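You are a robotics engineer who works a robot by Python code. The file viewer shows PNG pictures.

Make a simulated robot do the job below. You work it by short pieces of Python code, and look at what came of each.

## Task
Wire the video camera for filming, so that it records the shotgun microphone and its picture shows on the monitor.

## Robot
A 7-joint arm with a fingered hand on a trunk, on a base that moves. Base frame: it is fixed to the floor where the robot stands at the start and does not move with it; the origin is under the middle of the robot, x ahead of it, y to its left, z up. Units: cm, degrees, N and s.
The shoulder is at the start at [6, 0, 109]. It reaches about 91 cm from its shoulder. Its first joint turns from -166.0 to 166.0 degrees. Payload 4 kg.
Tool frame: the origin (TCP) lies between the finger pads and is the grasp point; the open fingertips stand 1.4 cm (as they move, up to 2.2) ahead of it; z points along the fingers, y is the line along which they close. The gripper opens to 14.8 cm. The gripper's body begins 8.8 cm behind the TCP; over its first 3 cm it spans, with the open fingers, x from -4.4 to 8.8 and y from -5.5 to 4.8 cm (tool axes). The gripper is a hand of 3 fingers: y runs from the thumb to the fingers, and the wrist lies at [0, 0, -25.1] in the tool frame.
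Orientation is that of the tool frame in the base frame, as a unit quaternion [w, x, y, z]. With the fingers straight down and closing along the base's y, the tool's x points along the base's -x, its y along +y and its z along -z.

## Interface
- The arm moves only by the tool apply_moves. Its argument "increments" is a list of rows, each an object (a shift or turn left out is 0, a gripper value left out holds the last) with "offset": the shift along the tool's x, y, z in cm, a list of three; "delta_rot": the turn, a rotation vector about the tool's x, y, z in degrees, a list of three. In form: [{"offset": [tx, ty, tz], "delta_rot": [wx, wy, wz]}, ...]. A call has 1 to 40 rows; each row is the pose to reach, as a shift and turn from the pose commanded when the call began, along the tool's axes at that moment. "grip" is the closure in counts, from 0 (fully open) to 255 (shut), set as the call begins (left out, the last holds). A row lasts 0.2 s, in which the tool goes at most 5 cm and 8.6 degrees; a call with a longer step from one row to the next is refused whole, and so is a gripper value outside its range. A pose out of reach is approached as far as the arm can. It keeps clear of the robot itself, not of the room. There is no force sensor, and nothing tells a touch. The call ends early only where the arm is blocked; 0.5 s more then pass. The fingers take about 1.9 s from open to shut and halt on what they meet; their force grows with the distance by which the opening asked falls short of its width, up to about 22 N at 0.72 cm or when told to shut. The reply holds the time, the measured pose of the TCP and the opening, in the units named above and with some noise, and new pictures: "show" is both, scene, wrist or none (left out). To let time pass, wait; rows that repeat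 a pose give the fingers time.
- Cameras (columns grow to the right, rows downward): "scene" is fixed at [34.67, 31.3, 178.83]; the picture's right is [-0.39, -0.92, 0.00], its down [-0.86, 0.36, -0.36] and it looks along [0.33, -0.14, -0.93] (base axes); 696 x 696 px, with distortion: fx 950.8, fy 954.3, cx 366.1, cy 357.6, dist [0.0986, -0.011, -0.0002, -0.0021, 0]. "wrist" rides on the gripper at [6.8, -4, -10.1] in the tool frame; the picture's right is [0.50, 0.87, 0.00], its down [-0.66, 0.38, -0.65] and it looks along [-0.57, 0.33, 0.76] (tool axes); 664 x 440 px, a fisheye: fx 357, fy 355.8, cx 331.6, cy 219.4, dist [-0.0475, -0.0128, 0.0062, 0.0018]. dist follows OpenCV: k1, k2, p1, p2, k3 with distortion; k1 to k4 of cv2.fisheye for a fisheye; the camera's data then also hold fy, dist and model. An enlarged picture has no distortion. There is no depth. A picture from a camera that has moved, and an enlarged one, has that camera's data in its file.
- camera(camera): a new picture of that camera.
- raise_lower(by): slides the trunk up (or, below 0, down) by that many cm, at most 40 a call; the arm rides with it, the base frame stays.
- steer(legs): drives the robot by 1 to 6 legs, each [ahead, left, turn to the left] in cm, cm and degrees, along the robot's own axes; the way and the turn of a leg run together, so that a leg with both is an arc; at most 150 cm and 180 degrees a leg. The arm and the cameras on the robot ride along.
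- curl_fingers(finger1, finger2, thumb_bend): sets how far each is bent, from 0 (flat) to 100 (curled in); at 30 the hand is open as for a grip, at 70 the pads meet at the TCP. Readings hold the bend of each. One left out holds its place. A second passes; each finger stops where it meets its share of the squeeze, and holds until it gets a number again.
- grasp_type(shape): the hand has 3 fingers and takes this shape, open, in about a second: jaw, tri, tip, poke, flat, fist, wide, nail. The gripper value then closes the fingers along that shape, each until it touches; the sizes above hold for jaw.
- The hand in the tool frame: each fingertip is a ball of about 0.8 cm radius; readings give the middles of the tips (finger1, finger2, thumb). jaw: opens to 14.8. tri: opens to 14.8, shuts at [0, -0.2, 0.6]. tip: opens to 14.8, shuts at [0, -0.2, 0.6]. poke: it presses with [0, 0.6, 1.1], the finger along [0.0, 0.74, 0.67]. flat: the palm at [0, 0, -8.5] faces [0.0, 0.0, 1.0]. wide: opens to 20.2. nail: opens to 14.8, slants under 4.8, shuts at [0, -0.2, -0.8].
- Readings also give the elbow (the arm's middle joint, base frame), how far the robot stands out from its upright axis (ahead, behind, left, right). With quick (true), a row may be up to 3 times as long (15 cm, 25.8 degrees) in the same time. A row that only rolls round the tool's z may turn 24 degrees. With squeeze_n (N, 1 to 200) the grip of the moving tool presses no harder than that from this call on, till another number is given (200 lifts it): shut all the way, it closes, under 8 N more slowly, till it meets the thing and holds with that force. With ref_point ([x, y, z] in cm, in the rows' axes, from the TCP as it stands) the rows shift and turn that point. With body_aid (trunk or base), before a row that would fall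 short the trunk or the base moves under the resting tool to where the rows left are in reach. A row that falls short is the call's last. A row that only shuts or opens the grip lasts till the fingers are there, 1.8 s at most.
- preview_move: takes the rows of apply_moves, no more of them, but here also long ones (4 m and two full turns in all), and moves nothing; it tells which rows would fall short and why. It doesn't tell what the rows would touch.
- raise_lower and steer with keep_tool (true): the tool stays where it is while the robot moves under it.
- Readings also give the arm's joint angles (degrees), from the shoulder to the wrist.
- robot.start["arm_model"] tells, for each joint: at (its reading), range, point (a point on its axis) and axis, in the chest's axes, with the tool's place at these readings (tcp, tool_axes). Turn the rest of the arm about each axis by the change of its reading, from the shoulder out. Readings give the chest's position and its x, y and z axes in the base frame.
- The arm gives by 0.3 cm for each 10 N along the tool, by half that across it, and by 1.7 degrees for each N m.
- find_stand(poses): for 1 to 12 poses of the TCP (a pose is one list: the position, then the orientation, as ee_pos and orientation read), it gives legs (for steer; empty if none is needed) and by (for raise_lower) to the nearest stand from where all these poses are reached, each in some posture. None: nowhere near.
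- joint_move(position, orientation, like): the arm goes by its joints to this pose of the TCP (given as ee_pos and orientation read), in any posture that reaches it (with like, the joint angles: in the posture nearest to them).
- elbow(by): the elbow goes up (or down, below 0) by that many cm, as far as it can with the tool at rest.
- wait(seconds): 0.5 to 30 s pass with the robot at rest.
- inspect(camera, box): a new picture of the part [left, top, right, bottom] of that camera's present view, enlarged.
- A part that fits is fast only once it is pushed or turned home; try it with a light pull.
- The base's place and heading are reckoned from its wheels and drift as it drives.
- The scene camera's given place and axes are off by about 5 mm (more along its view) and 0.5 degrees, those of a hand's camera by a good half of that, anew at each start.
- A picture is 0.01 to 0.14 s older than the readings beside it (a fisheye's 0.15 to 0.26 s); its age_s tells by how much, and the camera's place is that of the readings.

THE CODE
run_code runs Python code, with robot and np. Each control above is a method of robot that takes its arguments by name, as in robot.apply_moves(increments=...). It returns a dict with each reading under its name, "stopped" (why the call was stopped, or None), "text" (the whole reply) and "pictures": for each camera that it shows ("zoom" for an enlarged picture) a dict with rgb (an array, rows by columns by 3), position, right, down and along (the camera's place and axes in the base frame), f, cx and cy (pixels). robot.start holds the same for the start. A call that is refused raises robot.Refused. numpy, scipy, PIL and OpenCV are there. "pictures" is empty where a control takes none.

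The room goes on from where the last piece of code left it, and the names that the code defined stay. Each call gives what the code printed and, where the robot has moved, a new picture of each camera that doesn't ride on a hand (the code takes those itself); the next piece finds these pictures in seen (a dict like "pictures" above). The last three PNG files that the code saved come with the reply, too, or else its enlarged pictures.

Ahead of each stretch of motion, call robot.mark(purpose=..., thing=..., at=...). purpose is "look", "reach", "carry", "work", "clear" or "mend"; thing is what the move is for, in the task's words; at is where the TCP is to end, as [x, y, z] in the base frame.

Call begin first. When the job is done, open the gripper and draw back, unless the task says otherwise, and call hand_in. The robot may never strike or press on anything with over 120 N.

Request:
begin()

```text
The code runs in /workdir/runs/start0.
time: 0.0
ee_pos: [35.35, 30.67, 114.08]
orientation: [0.0, 0.0, 1.0, 0.0]
gripper_width: 14.79
shape: jaw
bend: [30.0, 30.0, 30.0]
fingertips: [[7.11, 4.08, 0.58], [-7.11, 4.09, 0.6], [0.03, -8.21, 0.65]]
joint angles: [-34.1, 11.2, 14.4, 89.5, -2.8, 79.7, -41.2]
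elbow: [13.59, 6.4, 141.37]
trunk travel left (down, up): [-52.5, 6.5]
robot x, y, heading: [0.03, -0.04, -0.0]
stands out: [43.6, 28.5, 36.0, 26.1]
chest position: [0.0, -0.0, 108.97]
chest axes: [[1.0, 0.0, 0.0], [0.0, 1.0, -0.0001], [0.0, 0.0001, 1.0]]
at 0 s; pictures: scene
```

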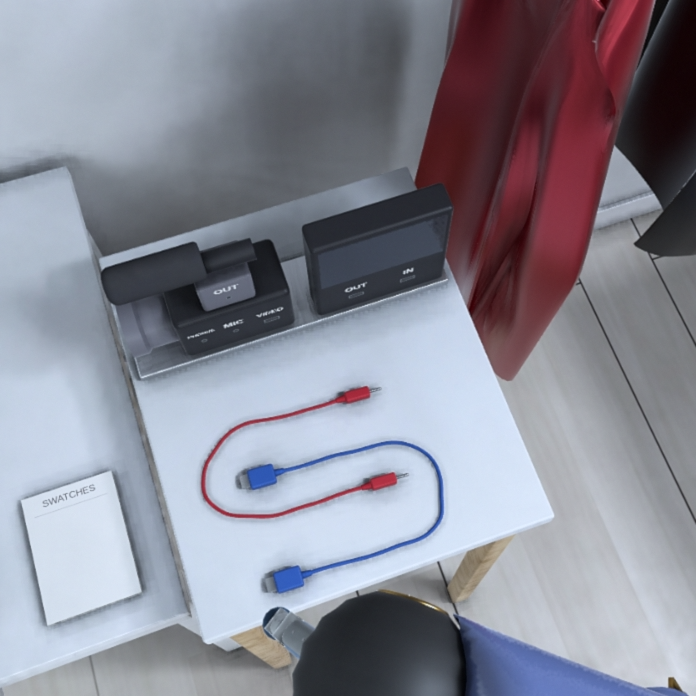

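```python
from PIL import Image
import cv2
print(robot.start.keys())
for k,v in robot.start.items():
    if k not in ('pictures',): print(k, v)
for k,v in robot.start['pictures'].items():
    print(k, {a:(b if a!='rgb' else b.shape) for a,b in v.items()})
z1=robot.inspect(camera='scene',box=[90,200,320,430])
z2=robot.inspect(camera='scene',box=[280,160,480,360])
w=robot.camera(camera='wrist')
Image.fromarray(z1['pictures']['zoom']['rgb']).save('z1.png')
Image.fromarray(z2['pictures']['zoom']['rgb']).save('z2.png')
Image.fromarray(w['pictures']['wrist']['rgb']).save('w.png')
print({a:(b if a!='rgb' else b.shape) for a,b in z1['pictures']['zoom'].items()})
print({a:(b if a!='rgb' else b.shape) for a,b in w['pictures']['wrist'].items()})
```

```text
dict_keys(['stopped', 'text', 'time', 'ee_pos', 'orientation', 'gripper_width', 'shape', 'bend', 'fingertips', 'joint angles', 'elbow', 'trunk travel left (down, up)', 'robot x, y, heading', 'stands out', 'chest position', 'chest axes', 'pictures', 'arm_model'])
stopped None
text time: 0.0
ee_pos: [35.35, 30.67, 114.08]
orientation: [0.0, 0.0, 1.0, 0.0]
gripper_width: 14.79
shape: jaw
bend: [30.0, 30.0, 30.0]
fingertips: [[7.11, 4.08, 0.58], [-7.11, 4.09, 0.6], [0.03, -8.21, 0.65]]
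joint angles: [-34.1, 11.2, 14.4, 89.5, -2.8, 79.7, -41.2]
elbow: [13.59, 6.4, 141.37]
trunk travel left (down, up): [-52.5, 6.5]
robot x, y, heading: [0.03, -0.04, -0.0]
stands out: [43.6, 28.5, 36.0, 26.1]
chest position: [0.0, -0.0, 108.97]
chest axes: [[1.0, 0.0, 0.0], [0.0, 1.0, -0.0001], [0.0, 0.0001, 1.0]]
time 0.0
ee_pos [35.35, 30.67, 114.08]
orientation [0.0, 0.0, 1.0, 0.0]
gripper_width 14.79
shape jaw
bend [30.0, 30.0, 30.0]
fingertips [[7.11, 4.08, 0.58], [-7.11, 4.09, 0.6], [0.03, -8.21, 0.65]]
joint angles [-34.1, 11.2, 14.4, 89.5, -2.8, 79.7, -41.2]
elbow [13.59, 6.4, 141.37]
trunk travel left (down, up) [-52.5, 6.5]
robot x, y, heading [0.03, -0.04, -0.0]
stands out [43.6, 28.5, 36.0, 26.1]
chest position [0.0, -0.0, 108.97]
chest axes [[1.0, 0.0, 0.0], [0.0, 1.0, -0.0001], [0.0, 0.0001, 1.0]]
arm_model {'at': [-34.13, 11.19, 14.37, 89.48, -2.78, 79.68, -41.23], 'range': [[-164.0, 164.0], [-84.0, 118.0], [-147.0, 147.0], [2.0, 147.0], [-164.0, 164.0], [-115.0, 115.0], [-172.0, 172.0]], 'point': [[6.0, -0.01, -16.17], [6.0, -0.01, 0.02], [7.62, 1.08, 9.93], [13.77, 6.34, 32.36], [21.05, 14.37, 34.09], [35.31, 30.63, 30.16], [35.31, 30.64, 23.16]], 'axis': [[0.0, 0.0001, -1.0], [-0.5611, 0.8278, 0.0001], [0.1606, 0.1087, 0.981], [-0.745, 0.6653, 0.0482], [0.6488, 0.7396, -0.1789], [-0.7516, 0.6596, 0.0006], [-0.0002, 0.0006, -1.0]], 'slides': [False, False, False, False, False, False, False], 'tcp': [35.31, 30.65, 5.09], 'tool_axes': [[-1.0, 0.0007, 0.0002], [0.0007, 1.0, 0.0006], [-0.0002, 0.0006, -1.0]]}
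scene {'position': array([ 34.67,  31.3 , 178.83]), 'right': array([-0.3877, -0.9218,  0.    ]), 'down': array([-0.8595,  0.3615, -0.3615]), 'along': array([ 0.3332, -0.1401, -0.9324]), 'f': 950.8, 'cx': 366.1, 'cy': 357.6, 'fy': 954.3, 'dist': array([ 0.0986, -0.011 , -0.0002, -0.0021,  0.    ]), 'model': 'radial', 'age_s': 0.039, 'rgb': (696, 696, 3)}
wrist {'position': array([ 28.61,  26.77, 124.23]), 'right': array([-0.499 ,  0.8666, -0.001 ]), 'down': array([0.6555, 0.3782, 0.6537]), 'along': array([ 0.5668,  0.3256, -0.7568]), 'f': 357.0, 'cx': 331.6, 'cy': 219.4, 'fy': 355.8, 'dist': array([-0.0475, -0.0128,  0.0062,  0.0018]), 'model': 'fisheye', 'age_s': 0.227, 'rgb': (440, 664, 3)}
{'position': array([ 34.67,  31.3 , 178.83]), 'right': array([-0.3877, -0.9218,  0.    ]), 'down': array([-0.8595,  0.3615, -0.3615]), 'along': array([ 0.3332, -0.1401, -0.9324]), 'f': 2894.9, 'cx': 833.9, 'cy': 476.6, 'age_s': 0.039, 'rgb': (696, 696, 3)}
{'position': array([ 28.61,  26.77, 124.23]), 'right': array([-0.499 ,  0.8666, -0.001 ]), 'down': array([0.6555, 0.3782, 0.6537]), 'along': array([ 0.5668,  0.3256, -0.7568]), 'f': 357.0, 'cx': 331.6, 'cy': 219.4, 'fy': 355.8, 'dist': array([-0.0475, -0.0128,  0.0062,  0.0018]), 'model': 'fisheye', 'age_s': 0.227, 'rgb': (440, 664, 3)}
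at 0 s; pictures: z1.png, z2.png, w.png
```

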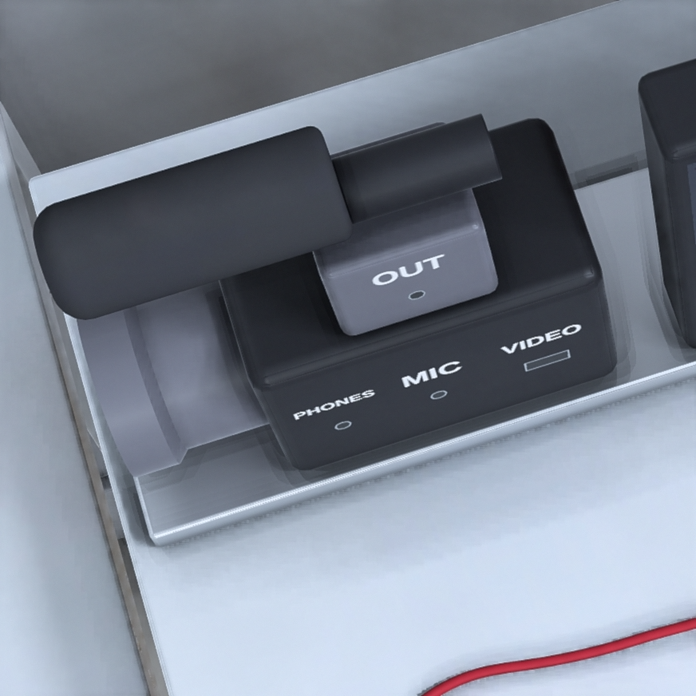

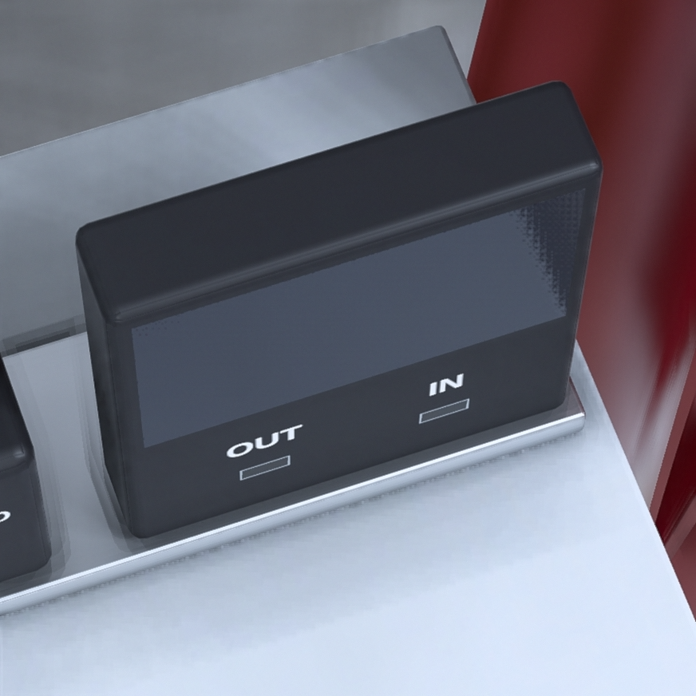

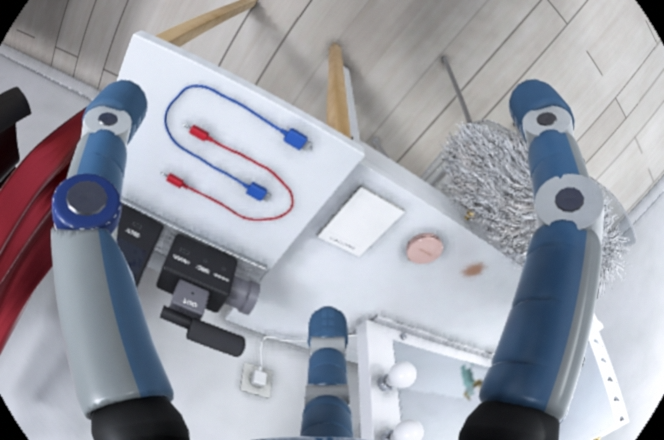

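```python
def zoom(cam,box,name):
    r=robot.inspect(camera=cam,box=box)
    p=r['pictures']['zoom']
    Image.fromarray(p['rgb']).save(name)
    return p
S0=robot.start['pictures']['scene']; W0=w['pictures']['wrist']
Zcam=z1['pictures']['zoom']; Zmon=z2['pictures']['zoom']
Zr=zoom('scene',[320,375,440,495],'a.png')
Zb=zoom('scene',[215,455,365,605],'b.png')
Wz=zoom('wrist',[140,70,330,260],'c.png')
print({a:(b if a!='rgb' else b.shape) for a,b in Wz.items()})
```

```text
{'position': array([ 28.61,  26.77, 124.23]), 'right': array([-0.499 ,  0.8666, -0.001 ]), 'down': array([0.6555, 0.3782, 0.6537]), 'along': array([ 0.5668,  0.3256, -0.7568]), 'f': 1009.6, 'cx': 668.3, 'cy': 528.1, 'age_s': 0.227, 'rgb': (664, 664, 3)}
at 0 s; pictures: a.png, b.png, c.png
```

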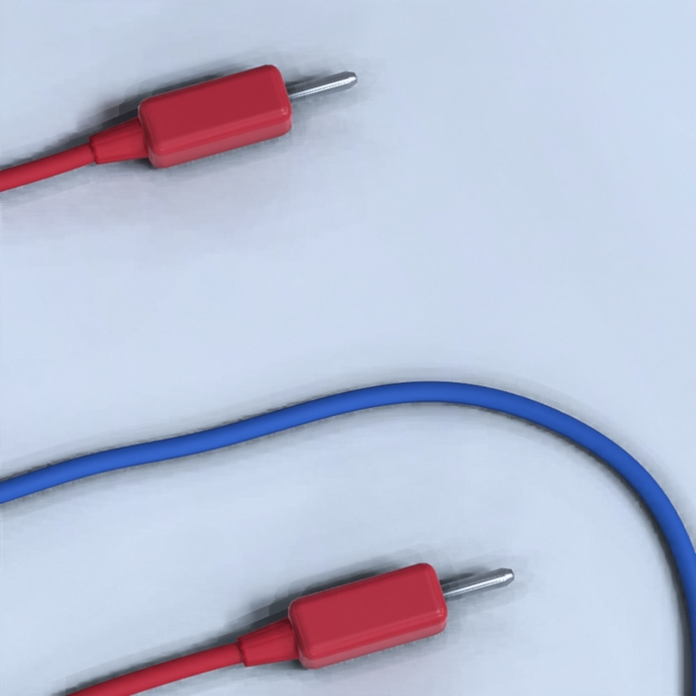

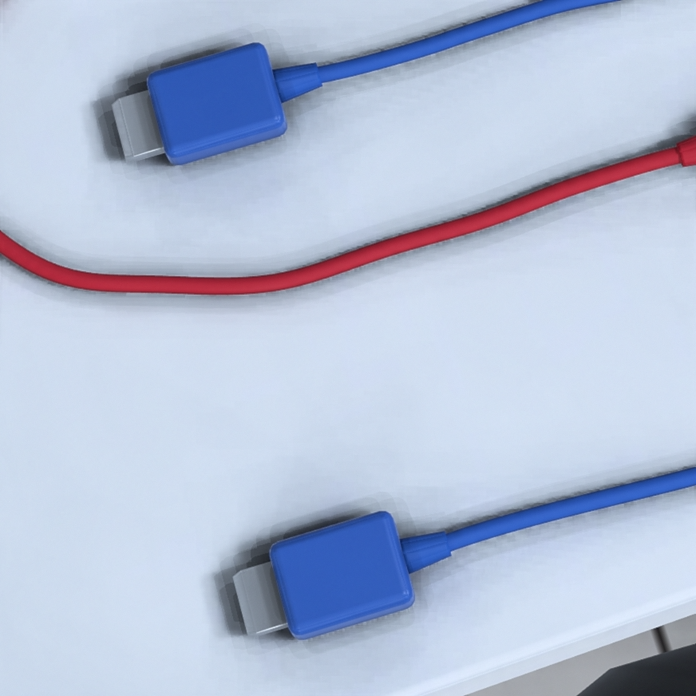

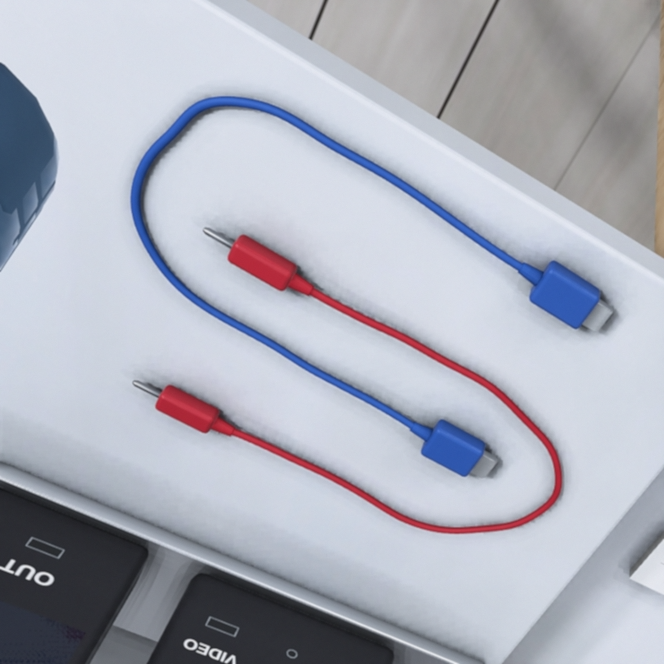

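```python
Wz2=zoom('wrist',[140,225,260,345],'a.png')
Wz3=zoom('wrist',[95,185,195,285],'b.png')
Zs=zoom('scene',[180,265,296,381],'c.png')
```

```text
at 0 s; pictures: a.png, b.png, c.png
```

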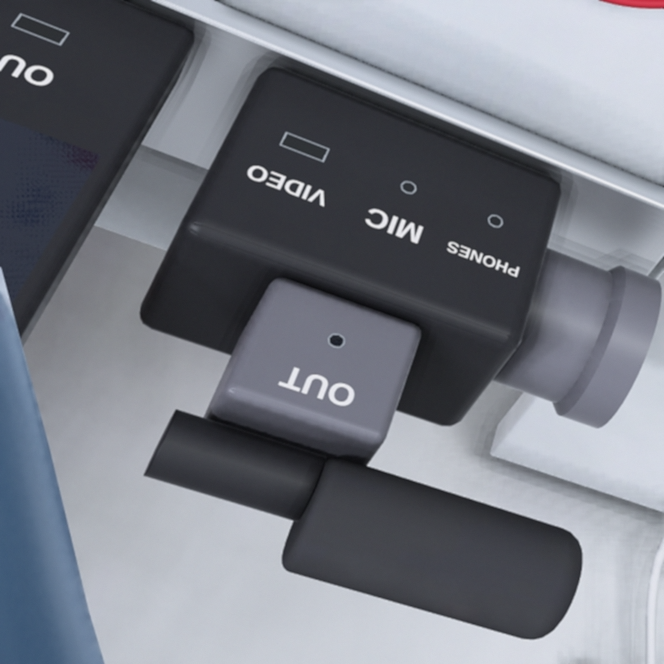

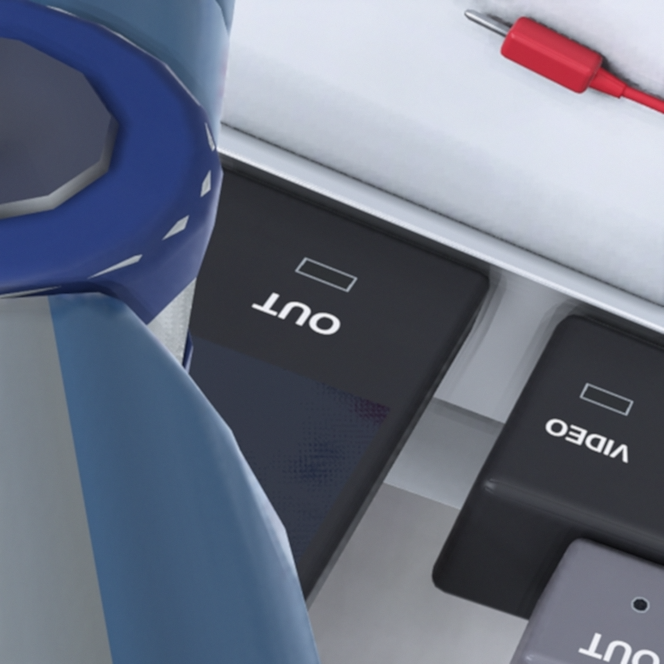

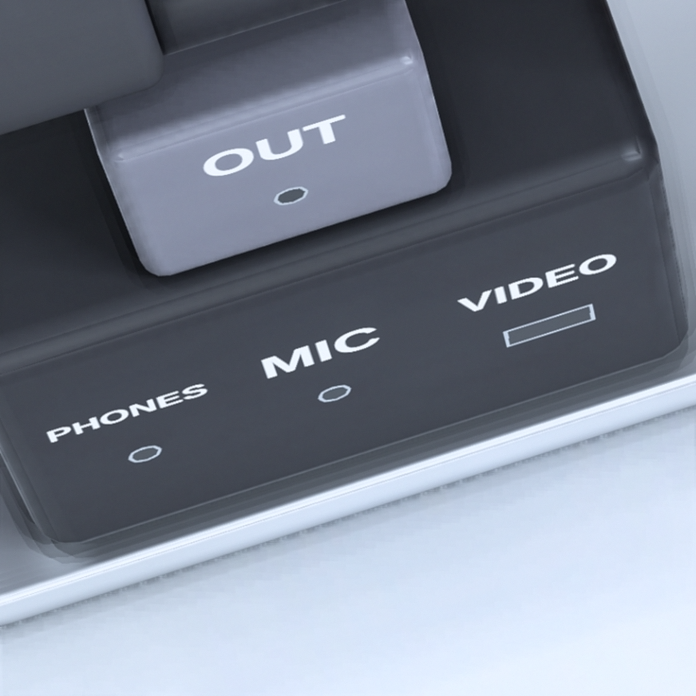

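```python
from scipy.spatial.transform import Rotation as Rot
def ray(p,u,v):
    if 'dist' in p and p.get('dist') is not None:
        K=np.array([[p['f'],0,p['cx']],[0,p.get('fy',p['f']),p['cy']],[0,0,1.]])
        pt=np.array([[[u,v]]],float)
        if p['model']=='fisheye': x,y=cv2.fisheye.undistortPoints(pt,K,np.array(p['dist']))[0,0]
        else: x,y=cv2.undistortPoints(pt,K,np.array(p['dist']))[0,0]
    else:
        x=(u-p['cx'])/p['f']; y=(v-p['cy'])/p['f']
    d=x*np.array(p['right'])+y*np.array(p['down'])+np.array(p['along'])
    return np.array(p['position'],float), d/np.linalg.norm(d)
def tri(*obs):
    A=np.zeros((3,3));b=np.zeros(3);R=[]
    for p,u,v in obs:
        o,d=ray(p,u,v);M=np.eye(3)-np.outer(d,d);A+=M;b+=M@o;R.append((o,d))
    X=np.linalg.solve(A,b)
    return X.round(2),[round(float(np.linalg.norm(np.cross(X-o,d))),2) for o,d in R]
def onz(p,u,v,z):
    o,d=ray(p,u,v); return o+d*(z-o[2])/d[2]
def proj(p,X):
    d=np.array(X,float)-np.array(p['position']); c=np.array([d@p['right'],d@p['down'],d@p['along']])
    if 'dist' in p and p.get('dist') is not None:
        K=np.array([[p['f'],0,p['cx']],[0,p.get('fy',p['f']),p['cy']],[0,0,1.]])
        if p['model']=='fisheye': return cv2.fisheye.projectPoints(c.reshape(1,1,3),np.zeros(3),np.zeros(3),K,np.array(p['dist']))[0].ravel()
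        return cv2.projectPoints(c.reshape(1,1,3),np.zeros(3),np.zeros(3),K,np.array(p['dist']))[0].ravel()
    return np.array([p['f']*c[0]/c[2]+p['cx'],p['f']*c[1]/c[2]+p['cy']])
print('micOUT',tri((Zs,290.5,196),(Wz2,336.5,340.5)))
print('MIC',tri((Zs,334.5,393.5),(Wz2,408.5,187)))
print('PHONES',tri((Zs,145,454),(Wz2,495,221)))
print('VIDEO',tri((Zs,549.5,326),(Wz2,304.5,147)))
print('monOUT',tri((Zmon,265,468),(Wz3,326,274)))
print('red far tip',tri((Zr,356,77),(Wz,133,382)))
print('red near tip',tri((Zr,514,574),(Wz,204,230)))
print('red far boot',tri((Zr,93,151),(Wz,233,430)))
print('red near boot',tri((Zr,242,652),(Wz,312,290)))
print('blue far boot',tri((Zb,320,74),(Wz,413,427)))
print('blue near boot',tri((Zb,450,544),(Wz,522,268)))
print('table corner',tri((S0,553,517),(W0,135,33)), tri((S0,205,641),(W0,364,151)))
```

```text
micOUT (array([76.54, 28.82, 92.73]), [0.35, 0.35])
MIC (array([75.93, 29.2 , 85.99]), [0.36, 0.36])
PHONES (array([76.07, 32.63, 86.09]), [0.35, 0.35])
VIDEO (array([75.72, 25.26, 85.95]), [0.37, 0.37])
monOUT (array([75.31, 15.76, 85.09]), [0.36, 0.36])
red far tip (array([65.6 , 16.9 , 81.48]), [0.39, 0.39])
red near tip (array([55.77, 18.03, 81.42]), [0.42, 0.42])
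red far boot (array([66.13, 21.97, 81.44]), [0.38, 0.38])
red near boot (array([56.27, 23.11, 81.47]), [0.4, 0.4])
blue far boot (array([60.9 , 29.89, 82.06]), [0.41, 0.41])
blue near boot (array([50.01, 31.02, 82.41]), [0.41, 0.41])
table corner (array([46.39,  5.31, 78.81]), [0.3, 0.3]) (array([48.26, 42.94, 80.41]), [0.33, 0.33])
at 0 s; pictures: none, as the robot has not moved
```

```python
def Rq(q): return Rot.from_quat([q[1],q[2],q[3],q[0]])
def toq(R): x,y,z,w_=R.as_quat(); return [float(w_),float(x),float(y),float(z)]
def Rgrasp(yaw,tilt):
    a=np.radians(yaw);t=np.radians(tilt);f=np.array([np.cos(a),np.sin(a),0]);u=np.array([0,0,1.])
    z=f*np.sin(t)-u*np.cos(t); y=-(f*np.cos(t)+u*np.sin(t)); x=np.cross(y,z)
    return Rot.from_matrix(np.c_[x,y,z])
cmdP=np.array([35.35,30.67,114.08]); cmdR=Rq([0,0,1,0])
def rows_for(poses):
    return [dict(offset=[float(v) for v in cmdR.inv().apply(np.array(p)-cmdP)],delta_rot=[float(v) for v in (cmdR.inv()*R).as_rotvec(degrees=True)]) for p,R in poses]
for T in (40,45):
    seq=[([66,19.6,83],Rgrasp(-96,T)),([68,25,90],Rgrasp(-45,T)),([74,29.2,87.5],Rgrasp(-3,T))]
    print(robot.preview_move(increments=rows_for(seq))['text'])
    for nm,p,y in [('bluefar',[61,32,83],85),('IN',[73,9.5,86.5],-3),('rednear',[56,21,83],-96),('OUT',[74.6,28.8,94.2],-3),('bluenear',[50,33,83],85),('VID',[74,25.3,87.5],-3)]:
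        print(T,nm,robot.preview_move(increments=rows_for([([55,25,100],Rgrasp(-45,T)),([60,25,95],Rgrasp(-3,T)),(p,Rgrasp(y,T))]))['text'])
poses=[list(p)+toq(Rgrasp(y,42)) for p,y in [([66,19.6,83],-96),([74,29.2,87.5],-3),([61,32,83],85),([73,9.5,86.5],-3),([56,21,83],-96),([74.6,28.8,94.2],-3),([50,33,83],85)]]
print(robot.find_stand(poses=poses)['text'])
```

```text
would fall short: row 1, 2 (row 1: the arm is stretched; short by 7.2 cm and 6.0 degrees; another posture of the arm reaches the last pose; with body_aid the robot looks for a place from which the rows are in reach)
fingertips at the last pose, as now bent (base frame): [[70.8, 22.2, 84.4], [71.6, 36.4, 84.4], [80.6, 28.8, 92.3]]
40 bluefar every row is in reach
fingertips at the last pose, as now bent (base frame): [[67.8, 28.6, 79.9], [53.6, 29.9, 79.9], [61.5, 38.6, 87.8]]
40 IN every row is in reach
fingertips at the last pose, as now bent (base frame): [[69.8, 2.5, 83.4], [70.6, 16.7, 83.4], [79.6, 9.1, 91.3]]
40 rednear every row is in reach
fingertips at the last pose, as now bent (base frame): [[49.2, 24.5, 79.9], [63.3, 23.0, 79.9], [55.2, 14.4, 87.8]]
40 OUT every row is in reach
fingertips at the last pose, as now bent (base frame): [[71.4, 21.8, 91.1], [72.2, 36.0, 91.1], [81.2, 28.4, 99.0]]
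40 bluenear every row is in reach
fingertips at the last pose, as now bent (base frame): [[56.8, 29.6, 79.9], [42.6, 30.9, 79.9], [50.5, 39.6, 87.8]]
40 VID every row is in reach
fingertips at the last pose, as now bent (base frame): [[70.8, 18.3, 84.4], [71.6, 32.5, 84.4], [80.6, 24.9, 92.3]]
would fall short: row 1, 2 (row 1: the arm is stretched; short by 8.6 cm and 9.0 degrees; another posture of the arm reaches the last pose; with body_aid the robot looks for a place from which the rows are in reach)
fingertips at the last pose, as now bent (base frame): [[71.1, 22.2, 84.1], [71.9, 36.4, 84.2], [80.2, 28.8, 92.8]]
45 bluefar every row is in reach
fingertips at the last pose, as now bent (base frame): [[67.8, 28.9, 79.7], [53.7, 30.1, 79.7], [61.5, 38.2, 88.4]]
45 IN every row is in reach
fingertips at the last pose, as now bent (base frame): [[70.1, 2.5, 83.1], [70.8, 16.7, 83.1], [79.2, 9.1, 91.8]]
45 rednear every row is in reach
fingertips at the last pose, as now bent (base frame): [[49.1, 24.2, 79.7], [63.3, 22.7, 79.7], [55.3, 14.8, 88.3]]
45 OUT every row is in reach
fingertips at the last pose, as now bent (base frame): [[71.7, 21.8, 90.8], [72.5, 36.0, 90.9], [80.8, 28.4, 99.5]]
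45 bluenear every row is in reach
fingertips at the last pose, as now bent (base frame): [[56.8, 29.9, 79.7], [42.7, 31.2, 79.7], [50.5, 39.2, 88.4]]
45 VID every row is in reach
fingertips at the last pose, as now bent (base frame): [[71.1, 18.3, 84.1], [71.9, 32.5, 84.2], [80.2, 24.9, 92.8]]
legs: [[15.0, 15.0, 0.0]]
by: 0.0
at 0 s; pictures: scene
```

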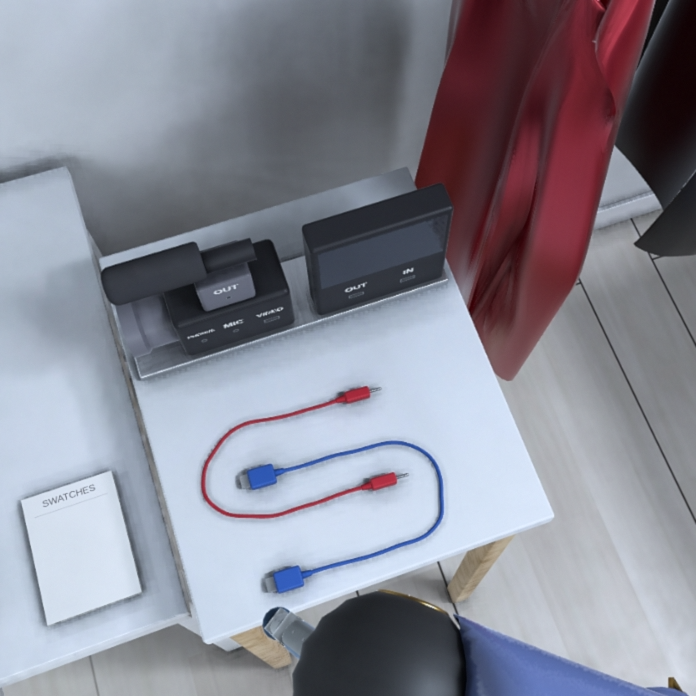

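```python
from scipy.optimize import least_squares
AM=robot.start['arm_model']; q0=np.array(AM['at']); RG=np.array(AM['range'])
def fk(q,chest=(0,0,108.97)):
    R=np.eye(3);t=np.zeros(3);pts=[]
    for i in range(7):
        a=np.array(AM['axis'][i]);p=np.array(AM['point'][i]);pts.append(R@p+t+chest)
        Ri=Rot.from_rotvec(a/np.linalg.norm(a)*np.radians(q[i]-q0[i])).as_matrix()
        t=t+R@(p-Ri@p);R=R@Ri
    return R@np.array(AM['tcp'])+t+chest, Rot.from_matrix(R@np.array(AM['tool_axes']).T), np.array(pts)
def ik(p,R,qi,chest,wq=0.01):
    def f(q):
        P,RR,_=fk(q,chest); return np.r_[P-p,(RR.inv()*R).as_rotvec(degrees=True)*0.5,wq*(q-qi)]
    s=least_squares(f,np.clip(qi,RG[:,0]+.1,RG[:,1]-.1),bounds=(RG[:,0],RG[:,1]))
    return s.x,np.linalg.norm(s.fun[:6])
keys=[('redfar',[66,20,83],-96),('MIC',[74,29.2,87.5],-3),('bluefar',[61,32,83],85),('IN',[73,9.5,86.5],-3),('rednear',[56,21,83],-96),('OUT',[74.6,28.8,94.2],-3),('bluenear',[50,33,83],85),('VID',[74,25.3,87.5],-3)]
for ch in [(10,0,109),(10,10,109),(12,15,109),(8,20,109)]:
    print(ch); q=q0.copy(); P,R,_=fk(q,ch)
    for nm,p,y in keys:
        R2=Rgrasp(y,42); p=np.array(p,float)
        for s in np.linspace(0,1,6)[1:]:
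            q,e=ik(P+(p-P)*s,R*Rot.from_rotvec((R.inv()*R2).as_rotvec()*s),q,ch)
        P,R=p,R2
        print('  ',nm,q.round(0),round(e,2),'elbow',fk(q,ch)[2][3].round(0))
print('leg feet',tri((S0,456,598),(W0,255,2)))
```

```text
(10, 0, 109)
   redfar [-36.  75.  -2.  45. -28.  91. -42.] 0.03 elbow [ 43.  20. 114.]
   MIC [-39.  48.  -4.  92. -77.  23. -71.] 0.01 elbow [ 38.  17. 129.]
   bluefar [  13.   60.   44.  103. -164.  -15.  -91.] 0.01 elbow [ 46.  -4. 124.]
   IN [  21.   50.   45.  115. -124.   41.  -63.] 0.01 elbow [ 43.  -8. 129.]
   rednear [-15.  72.  48.  75. -64.  99.  -9.] 0.01 elbow [ 47.  11. 117.]
   OUT [ -1.  55.  54.  91. -99.  57. -81.] 0.01 elbow [ 45.   3. 127.]
   bluenear [  18.   59.   52.  125. -148.    4. -107.] 0.01 elbow [ 45.  -6. 125.]
   VID [   7.   64.   58.   98. -114.   60.  -74.] 0.01 elbow [ 47.  -1. 122.]
(10, 10, 109)
   redfar [-30.  64.  -4.  68. -31.  76. -41.] 0.01 elbow [ 44.  26. 121.]
   MIC [ -29.   42.   -4.  105. -106.   18.  -49.] 0.04 elbow [ 38.  22. 131.]
   bluefar [  28.   58.   44.  109. -164.  -20. -101.] 0.01 elbow [ 44.  -2. 125.]
   IN [  40.   53.   51.  118. -131.   37.  -71.] 0.01 elbow [ 39.  -6. 127.]
   rednear [  2.  69.  54.  93. -72.  97.  -6.] 0.01 elbow [ 48.  12. 119.]
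   OUT [  18.   54.   62.  104. -106.   55.  -81.] 0.01 elbow [ 44.   4. 128.]
   bluenear [  35.   56.   51.  131. -151.   -3. -115.] 0.01 elbow [ 42.  -4. 126.]
   VID [  24.   64.   63.  109. -121.   58.  -76.] 0.01 elbow [ 46.   0. 122.]
(12, 15, 109)
   redfar [-27.  58.  -6.  82. -34.  68. -40.] 0.01 elbow [ 45.  29. 124.]
   MIC [ -20.   39.    1.  114. -125.   20.  -36.] 0.04 elbow [ 40.  23. 133.]
   bluefar [  36.   57.   45.  114. -164.  -21. -107.] 0.01 elbow [ 43.  -0. 125.]
   IN [  52.   55.   55.  121. -134.   36.  -76.] 0.01 elbow [ 38.  -6. 127.]
   rednear [ 12.  70.  58. 104. -77.  98.  -2.] 0.01 elbow [ 50.  11. 119.]
   OUT [  29.   54.   68.  113. -111.   56.  -81.] 0.01 elbow [ 44.   4. 128.]
   bluenear [  44.   55.   51.  136. -153.   -5. -120.] 0.01 elbow [ 41.  -3. 126.]
   VID [  34.   65.   66.  117. -125.   58.  -77.] 0.01 elbow [ 46.   0. 122.]
(8, 20, 109)
   redfar [-22.  61.  -8.  75. -34.  67. -47.] 0.01 elbow [ 43.  31. 122.]
   MIC [  -9.   41.    5.  108. -128.   17.  -41.] 0.05 elbow [ 38.  24. 132.]
   bluefar [  37.   58.   41.  104. -164.  -31. -110.] 0.01 elbow [ 39.   4. 125.]
   IN [  50.   54.   48.  111. -130.   24.  -81.] 0.01 elbow [ 35.  -0. 127.]
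   rednear [ 15.  66.  52. 101. -78.  92. -12.] 0.01 elbow [ 45.  14. 121.]
   OUT [  32.   52.   62.  107. -108.   45.  -88.] 0.01 elbow [ 39.   8. 129.]
   bluenear [  45.   52.   45.  128. -153.  -18. -124.] 0.01 elbow [ 36.   2. 128.]
   VID [  37.   62.   61.  110. -123.   48.  -83.] 0.01 elbow [ 40.   4. 123.]
leg feet (array([48.21,  9.62, 10.03]), [0.82, 0.82])
at 0 s; pictures: none, as the robot has not moved
```

```python
robot.mark(purpose='reach',thing='red audio cable plug',at=[44.3,37.7,114.1])
r=robot.steer(legs=[[9,7,0]])
print(r['text'])
print({a:(b if a!='rgb' else b.shape) for a,b in r['pictures']['scene'].items()})
```

```text
time: 1.3
ee_pos: [44.15, 37.4, 114.12]
orientation: [0.0, 0.001, 1.0, 0.0]
gripper_width: 14.79
shape: jaw
bend: [30.0, 30.0, 30.0]
fingertips: [[7.11, 4.08, 0.58], [-7.11, 4.09, 0.6], [0.03, -8.21, 0.65]]
joint angles: [-34.1, 11.2, 14.4, 89.4, -2.8, 79.7, -41.2]
elbow: [22.5, 13.67, 141.44]
trunk travel left (down, up): [-52.5, 6.5]
robot x, y, heading: [8.88, 7.02, -0.0]
stands out: [43.6, 34.5, 35.9, 31.9]
chest position: [8.83, 6.73, 109.1]
chest axes: [[1.0, -0.0008, 0.0002], [0.0008, 1.0, 0.0004], [-0.0002, -0.0004, 1.0]]
{'position': array([ 34.67,  31.3 , 178.83]), 'right': array([-0.3877, -0.9218,  0.    ]), 'down': array([-0.8595,  0.3615, -0.3615]), 'along': array([ 0.3332, -0.1401, -0.9324]), 'f': 950.8, 'cx': 366.1, 'cy': 357.6, 'fy': 954.3, 'dist': array([ 0.0986, -0.011 , -0.0002, -0.0021,  0.    ]), 'model': 'radial', 'age_s': 0.022, 'rgb': (696, 696, 3)}
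at 1 s; pictures: scene
```

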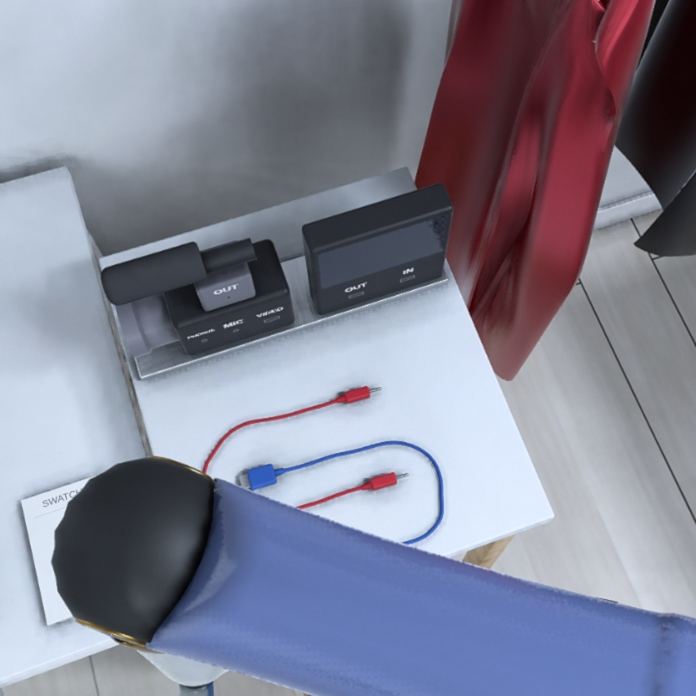

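```python
r=robot.camera(camera='wrist'); print(r['text']); print(r.keys())
ps=[];
for i in range(6):
    p=robot.camera(camera='wrist')['pictures']['wrist']; print(p['position'],p['right'],p['along'])
Image.fromarray(p['rgb']).save('w.png')
W1=p
```

```text
taken
dict_keys(['stopped', 'text', 'taken', 'pictures'])
[ 37.44  33.44 124.25] [-0.4992  0.8664  0.0011] [ 0.5664  0.3273 -0.7564]
[ 37.44  33.44 124.25] [-0.4992  0.8664  0.0011] [ 0.5664  0.3273 -0.7564]
[ 37.44  33.44 124.25] [-0.4992  0.8664  0.0011] [ 0.5664  0.3273 -0.7564]
[ 37.44  33.44 124.25] [-0.4992  0.8664  0.0011] [ 0.5664  0.3273 -0.7564]
[ 37.44  33.44 124.25] [-0.4992  0.8664  0.0011] [ 0.5664  0.3273 -0.7564]
[ 37.44  33.44 124.25] [-0.4992  0.8664  0.0011] [ 0.5664  0.3273 -0.7564]
at 1 s; pictures: w.png
```

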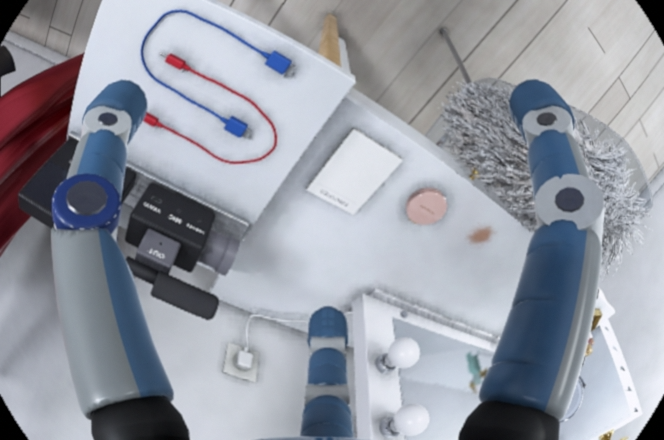

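```python
LM=dict(OUT=[76.5,28.8,92.7],MIC=[75.9,29.2,86.0],PH=[76.07,32.6,86.1],VID=[75.7,25.3,85.95],MOUT=[75.3,15.8,85.1],IN=[75.0,9.3,85.1],
        rf=[65.9,19.5,81.4],rn=[56,20.6,81.4],bf=[61.1,32.3,81.8],bn=[50.2,33.4,82])
LM={k:np.array(v,float) for k,v in LM.items()}
views={}
last=r0=None
def zoomat(full,X,size=111,cam='wrist'):
    u,v=proj(full,X); H,W=full['rgb'].shape[:2]
    d=np.array(X)-full['position']
    if d@full['along']<=0 or not(5<u<W-5 and 5<v<H-5): return None
    l=int(np.clip(u-size/2,0,W-size));t=int(np.clip(v-size/2,0,H-size))
    return robot.inspect(camera=cam,box=[l,t,l+size,t+size])['pictures']['zoom']
def view(name,rd,keys=None,extra={}):
    full=robot.camera(camera='wrist')['pictures']['wrist']
    V=dict(full=full,z={},rd={k:v for k,v in rd.items() if k!='pictures'})
    for k in (keys if keys is not None else LM):
        z=zoomat(full,LM[k])
        if z is not None: V['z'][k]=z
    for k,(X,size) in extra.items():
        z=zoomat(full,X,size)
        if z is not None: V['z'][k]=z
    views[name]=V; Image.fromarray(full['rgb']).save('w.png'); return V
def tool2w(rd,x): return np.array(rd['ee_pos'])+Rq(rd['orientation']).apply(x)
def sheet(ims,name,cols=3,size=None):
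    ims=[np.array(Image.fromarray(i).resize((size,size),Image.LANCZOS)) if size else i for i in ims]
    while len(ims)%cols: ims.append(np.zeros_like(ims[0]))
    Image.fromarray(np.vstack([np.hstack(ims[i:i+cols]) for i in range(0,len(ims),cols)])).save(name)
rd=dict(ee_pos=[44.15,37.4,114.12],orientation=[0,0.001,1,0],fingertips=[[7.11,4.08,0.58],[-7.11,4.09,0.6],[0.03,-8.21,0.65]])
V=view('v1',rd,extra={f'f{i}':(tool2w(rd,rd['fingertips'][i]),111) for i in range(3)})
print(V['z'].keys())
ims=[]
for i in range(3):
    z=V['z'][f'f{i}'];im=z['rgb'].copy();X=tool2w(rd,rd['fingertips'][i]);u,v=proj(z,X)
    rr=z['f']*0.8/((X-z['position'])@z['along'])
    o=z['position'];d=(X-o)/np.linalg.norm(X-o);e1=np.cross(d,[0,0,1]);e1/=np.linalg.norm(e1);e2=np.cross(d,e1)
    for a in np.linspace(0,6.283,60):
        uu,vv=proj(z,X+0.8*(np.cos(a)*e1+np.sin(a)*e2)); cv2.circle(im,(int(uu),int(vv)),1,(255,255,0),-1)
    cv2.circle(im,(int(u),int(v)),3,(255,0,0),-1);ims.append(im)
sheet(ims,'a.png')
```

```text
dict_keys(['OUT', 'MIC', 'PH', 'VID', 'MOUT', 'IN', 'rf', 'rn', 'bf', 'bn', 'f0', 'f1', 'f2'])
at 1 s; pictures: w.png, a.png
```

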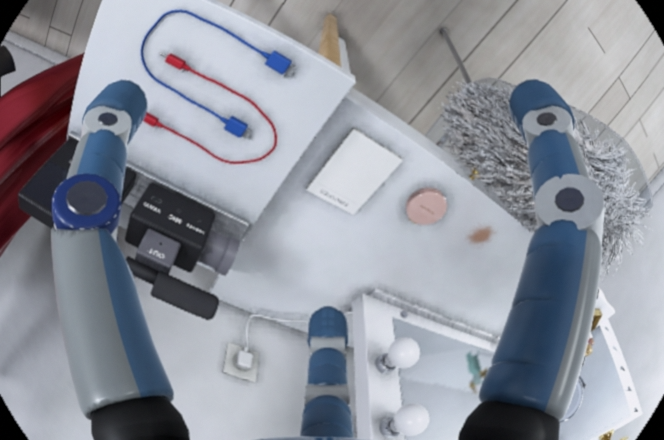

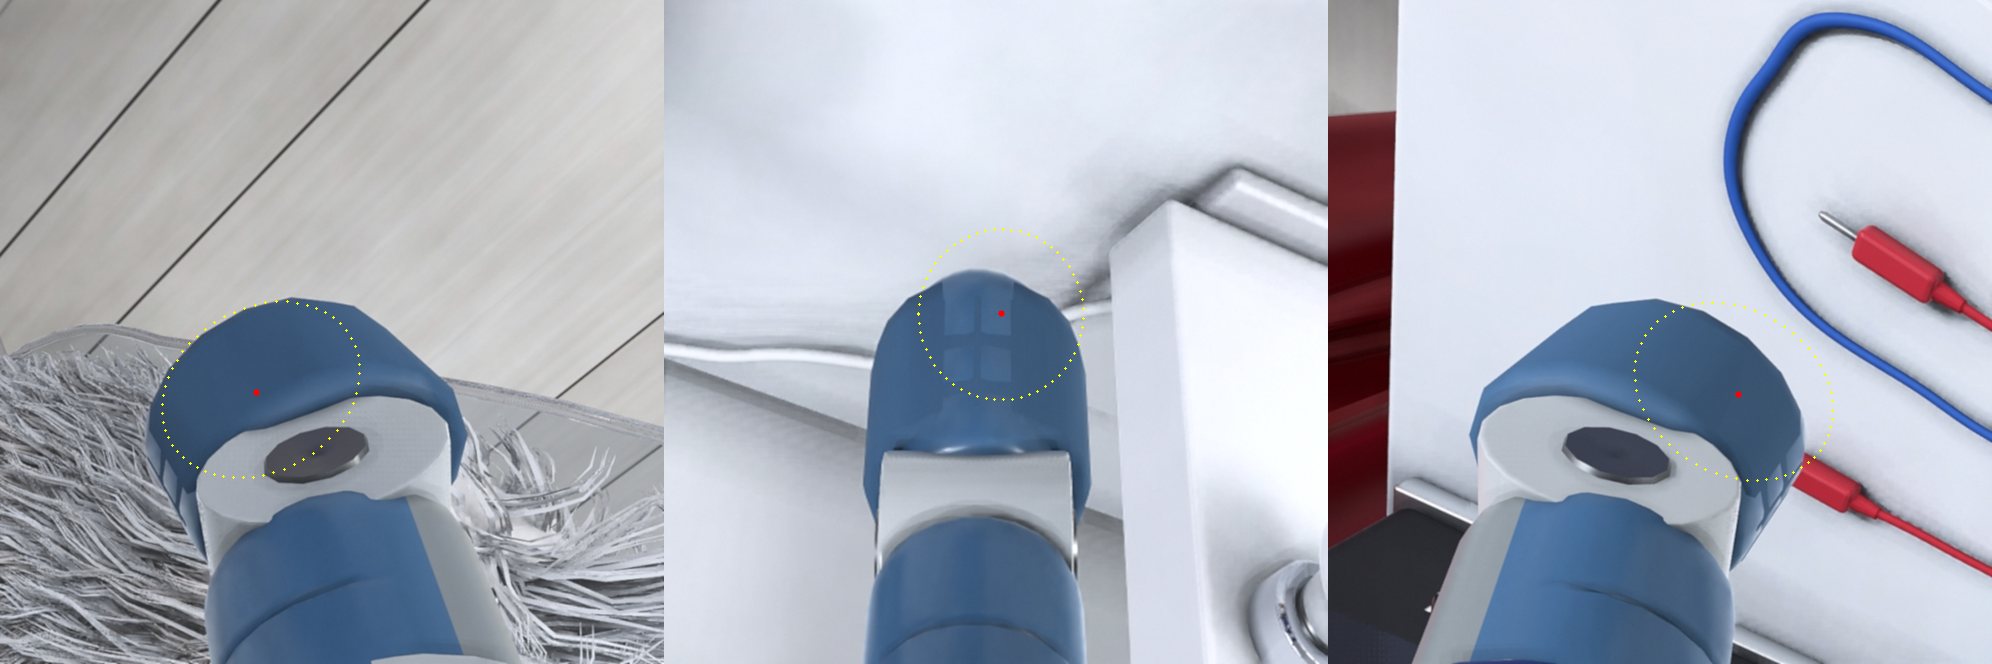

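```python
from scipy.interpolate import CubicSpline
from scipy.spatial.transform import RotationSpline
cmdP=np.array([44.15,37.4,114.12]); cmdR=Rq([0,0.0005,1,0])
def path(wps,v=2.5,wv=5.5,nmin=2):
    P=[cmdP]+[np.array(p,float) for p,_ in wps]; R=[cmdR]+[r for _,r in wps]
    d=[max(np.linalg.norm(P[i+1]-P[i])/v,np.degrees((R[i].inv()*R[i+1]).magnitude())/wv,1e-3) for i in range(len(P)-1)]
    T=np.r_[0,np.cumsum(d)]; n=int(min(40,max(nmin,np.ceil(T[-1]*1.25))))
    s=np.linspace(0,1,n+1)[1:]; s=0.5*s+0.5*(3*s**2-2*s**3)
    if len(P)==2:
        return [(P[0]+(P[1]-P[0])*a,R[0]*Rot.from_rotvec((R[0].inv()*R[1]).as_rotvec()*a)) for a in s]
    from scipy.interpolate import PchipInterpolator
    cs=PchipInterpolator(T,np.array(P)); rs=RotationSpline(T,Rot.concatenate(R))
    return [(cs(a*T[-1]),rs(a*T[-1])) for a in s]
def show(r):
    print({k:r[k] for k in ('time','ee_pos','orientation','gripper_width','bend','fingertips','joint angles','stopped','chest position') if k in r})
    print('err pos',(np.array(r['ee_pos'])-cmdP).round(2),'rot(world)',(Rq(r['orientation'])*cmdR.inv()).as_rotvec(degrees=True).round(2))
def move(wps,v=2.5,wv=5.5,nmin=2,check=True,**kw):
    global cmdP,cmdR,last
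    ps=path(wps,v,wv,nmin); rows=rows_for(ps)
    if check:
        t=robot.preview_move(increments=rows)['text']
        if not t.startswith('every row'): print('NOT MOVED',t); return None
    r=robot.apply_moves(increments=rows,**kw)
    cmdP,cmdR=np.array(ps[-1][0]),ps[-1][1]; last=r
    show(r)
    if r['stopped']: print(r['text'])
    return r
robot.mark(purpose='reach',thing='red audio cable plug',at=[65.9,21,83])
r=move([([54,29,102],Rgrasp(-93,22))],grip=200)
print(r['text'])
V=view('v2',r)
```

```text
{'time': 3.5, 'ee_pos': [53.96, 29.02, 101.93], 'orientation': [-0.006, 0.024, 0.982, -0.189], 'gripper_width': 3.78, 'bend': [62.0, 62.0, 58.0], 'fingertips': [[2.05, 1.12, 0.47], [-1.98, 1.1, 0.48], [-0.1, -2.81, 0.54]], 'joint angles': [-33.0, 30.3, 7.8, 86.2, -19.8, 79.9, -40.6], 'stopped': None, 'chest position': [8.71, 6.9, 109.02]}
err pos [-0.04  0.02 -0.07] rot(world) [0.22 0.14 0.17]
time: 3.5
ee_pos: [53.96, 29.02, 101.93]
orientation: [-0.006, 0.024, 0.982, -0.189]
gripper_width: 3.78
shape: jaw
bend: [62.0, 62.0, 58.0]
fingertips: [[2.05, 1.12, 0.47], [-1.98, 1.1, 0.48], [-0.1, -2.81, 0.54]]
joint angles: [-33.0, 30.3, 7.8, 86.2, -19.8, 79.9, -40.6]
elbow: [31.74, 18.24, 136.24]
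joints allow a turn about the tool's z of: [270.0, -160.0]
trunk travel left (down, up): [-52.5, 6.5]
robot x, y, heading: [8.88, 7.02, -0.0]
stands out: [51.4, 34.5, 37.9, 31.9]
chest position: [8.71, 6.9, 109.02]
chest axes: [[1.0, -0.0008, 0.0], [0.0008, 1.0, -0.0001], [0.0, 0.0001, 1.0]]
at 3 s; pictures: scene, w.png
```

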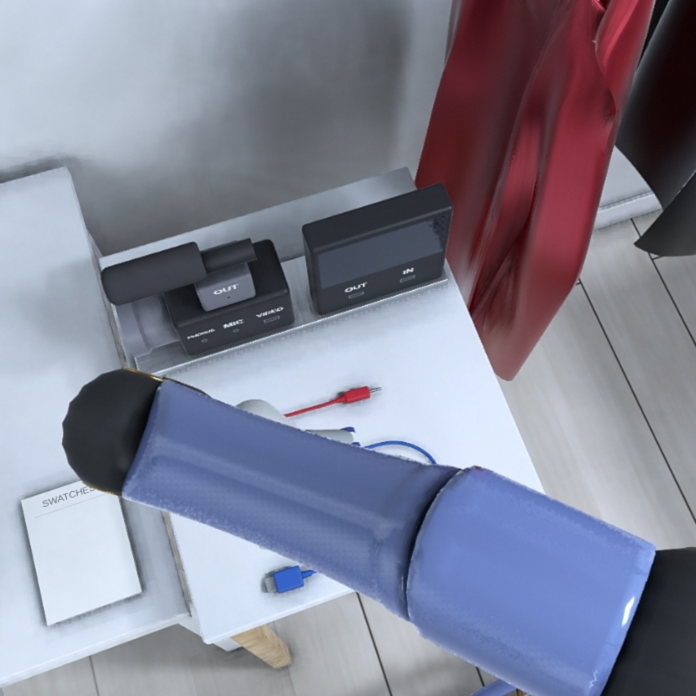

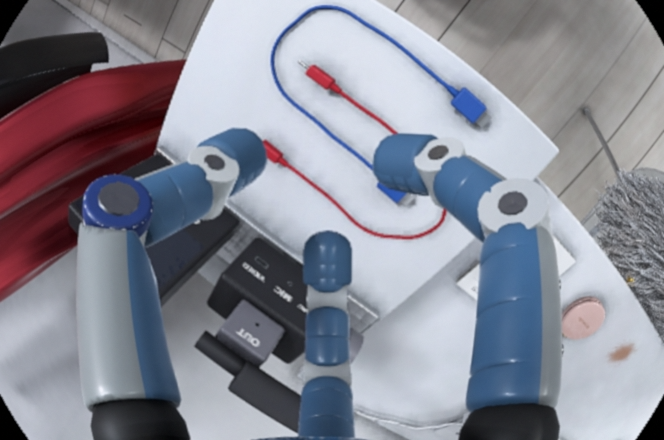

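```python
def toolcam(V):
    rd=V['rd'];R=Rq(rd['orientation']);p=V['full'];q=dict(p)
    q['position']=R.inv().apply(p['position']-np.array(rd['ee_pos']))
    for k in('right','down','along'): q[k]=R.inv().apply(p[k])
    return q
def capfinger(V,ang,u,v,off):
    c=toolcam(V);o,d=ray(c,u+3.5,v);a=np.radians(ang);e=np.array([np.cos(a),np.sin(a),0]);n=np.array([-np.sin(a),np.cos(a),0])
    if o@n<0:n=-n
    X=o+d*(off-o@n)/(d@n);return round(X@e,2),round(X[2],2)
print(toolcam(views['v2'])['position'])
for nm,pts in [('v1',[(-90,86,194,1.3),(-90,105,118,1.05),(30,570,199,1.2),(30,546,118,1.05),(-90,130,405,1.2),(30,512,410,1.2)]),('v2',[(-90,117,198,1.3),(-90,212,161,1.05),(30,511,203,1.2),(30,439,151,1.05),(-90,135,403,1.2),(30,510,408,1.2)])]:
    print(nm,[capfinger(views[nm],*a) for a in pts])
z=robot.inspect(camera='wrist',box=[170,60,490,380])['pictures']['zoom'];Image.fromarray(z['rgb']).save('a.png')
z=robot.inspect(camera='wrist',box=[365,105,495,235])['pictures']['zoom'];Image.fromarray(z['rgb']).save('b.png')
```

```text
[  6.8821276   -3.99338133 -10.20840953]
v1 [(np.float64(6.47), np.float64(-5.38)), (np.float64(7.69), np.float64(-2.4)), (np.float64(6.35), np.float64(-5.35)), (np.float64(7.49), np.float64(-2.19)), (np.float64(4.15), np.float64(-8.91)), (np.float64(3.78), np.float64(-8.89))]
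v2 [(np.float64(5.93), np.float64(-5.03)), (np.float64(4.36), np.float64(-2.09)), (np.float64(5.25), np.float64(-4.69)), (np.float64(4.27), np.float64(-1.47)), (np.float64(4.13), np.float64(-8.88)), (np.float64(3.88), np.float64(-8.88))]
at 3 s; pictures: a.png, b.png
```

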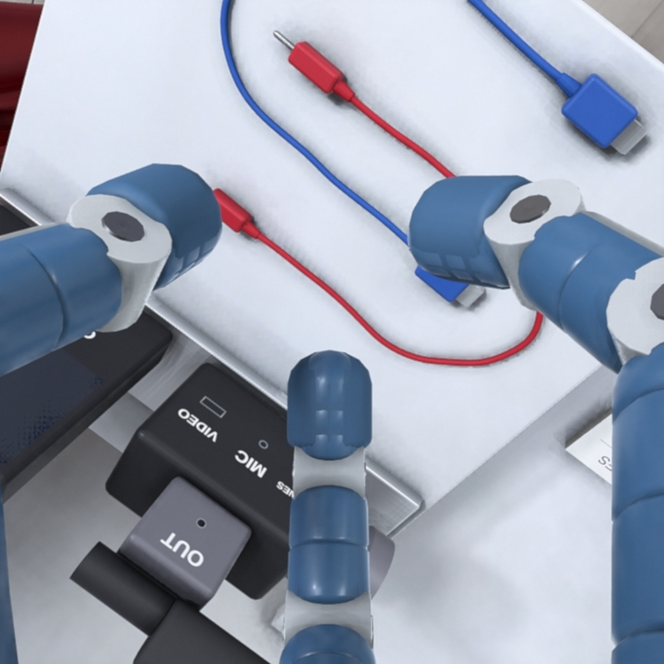

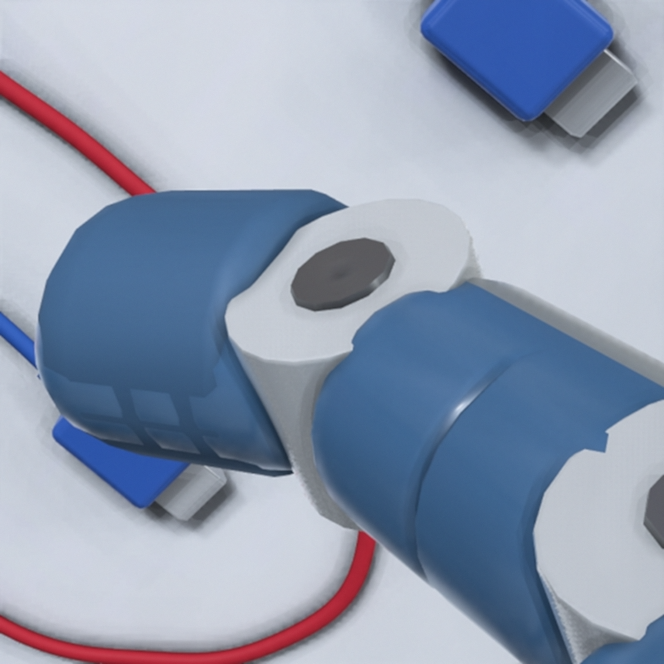

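```python
views['v0']=dict(full=W0,z=dict(OUT=Wz2,MIC=Wz2,PH=Wz2,VID=Wz2,MOUT=Wz3,rf=Wz,rn=Wz,bf=Wz,bn=Wz),rd={k:v for k,v in robot.start.items() if k!='pictures'})
views['sc']=dict(full=S0,z=dict(OUT=Zs,MIC=Zs,PH=Zs,VID=Zs,MOUT=Zmon,IN=Zmon,rf=Zr,rn=Zr,bf=Zb,bn=Zb))
LM['IN']=onz(Zmon,444,411,85.1); print(LM['IN'])
FYAW=-2.6
def faceaxes(yaw=None):
    a=np.radians(FYAW if yaw is None else yaw);return np.array([np.cos(a),np.sin(a),0]),np.array([np.sin(a),-np.cos(a),0]),np.array([0,0,-1.])
def projN(p,X):
    d=X-np.array(p['position']);z=d@p['along'];return np.stack([p['f']*(d@p['right'])/z+p['cx'],p['f']*(d@p['down'])/z+p['cy']],-1)
def patch(z,X,half=1.6,n=320,ax=None):
    f,e1,e2=faceaxes() if ax is None else ax
    s=(np.arange(n)-(n-1)/2)*(2*half/n);G=X+s[None,:,None]*e1+s[:,None,None]*e2;uv=projN(z,G).astype(np.float32)
    return cv2.remap(z['rgb'],uv[...,0],uv[...,1],cv2.INTER_LINEAR)
ims=[]
for vn in ('sc','v0','v1','v2'):
    for k in ('OUT','MIC','PH','VID','MOUT','IN'):
        ims.append(patch(views[vn]['z'][k],LM[k]) if k in views[vn]['z'] else np.zeros((320,320,3),np.uint8))
sheet(ims,'a.png',6)
```

```text
[74.90951746  9.46401516 85.1       ]
at 3 s; pictures: a.png
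```

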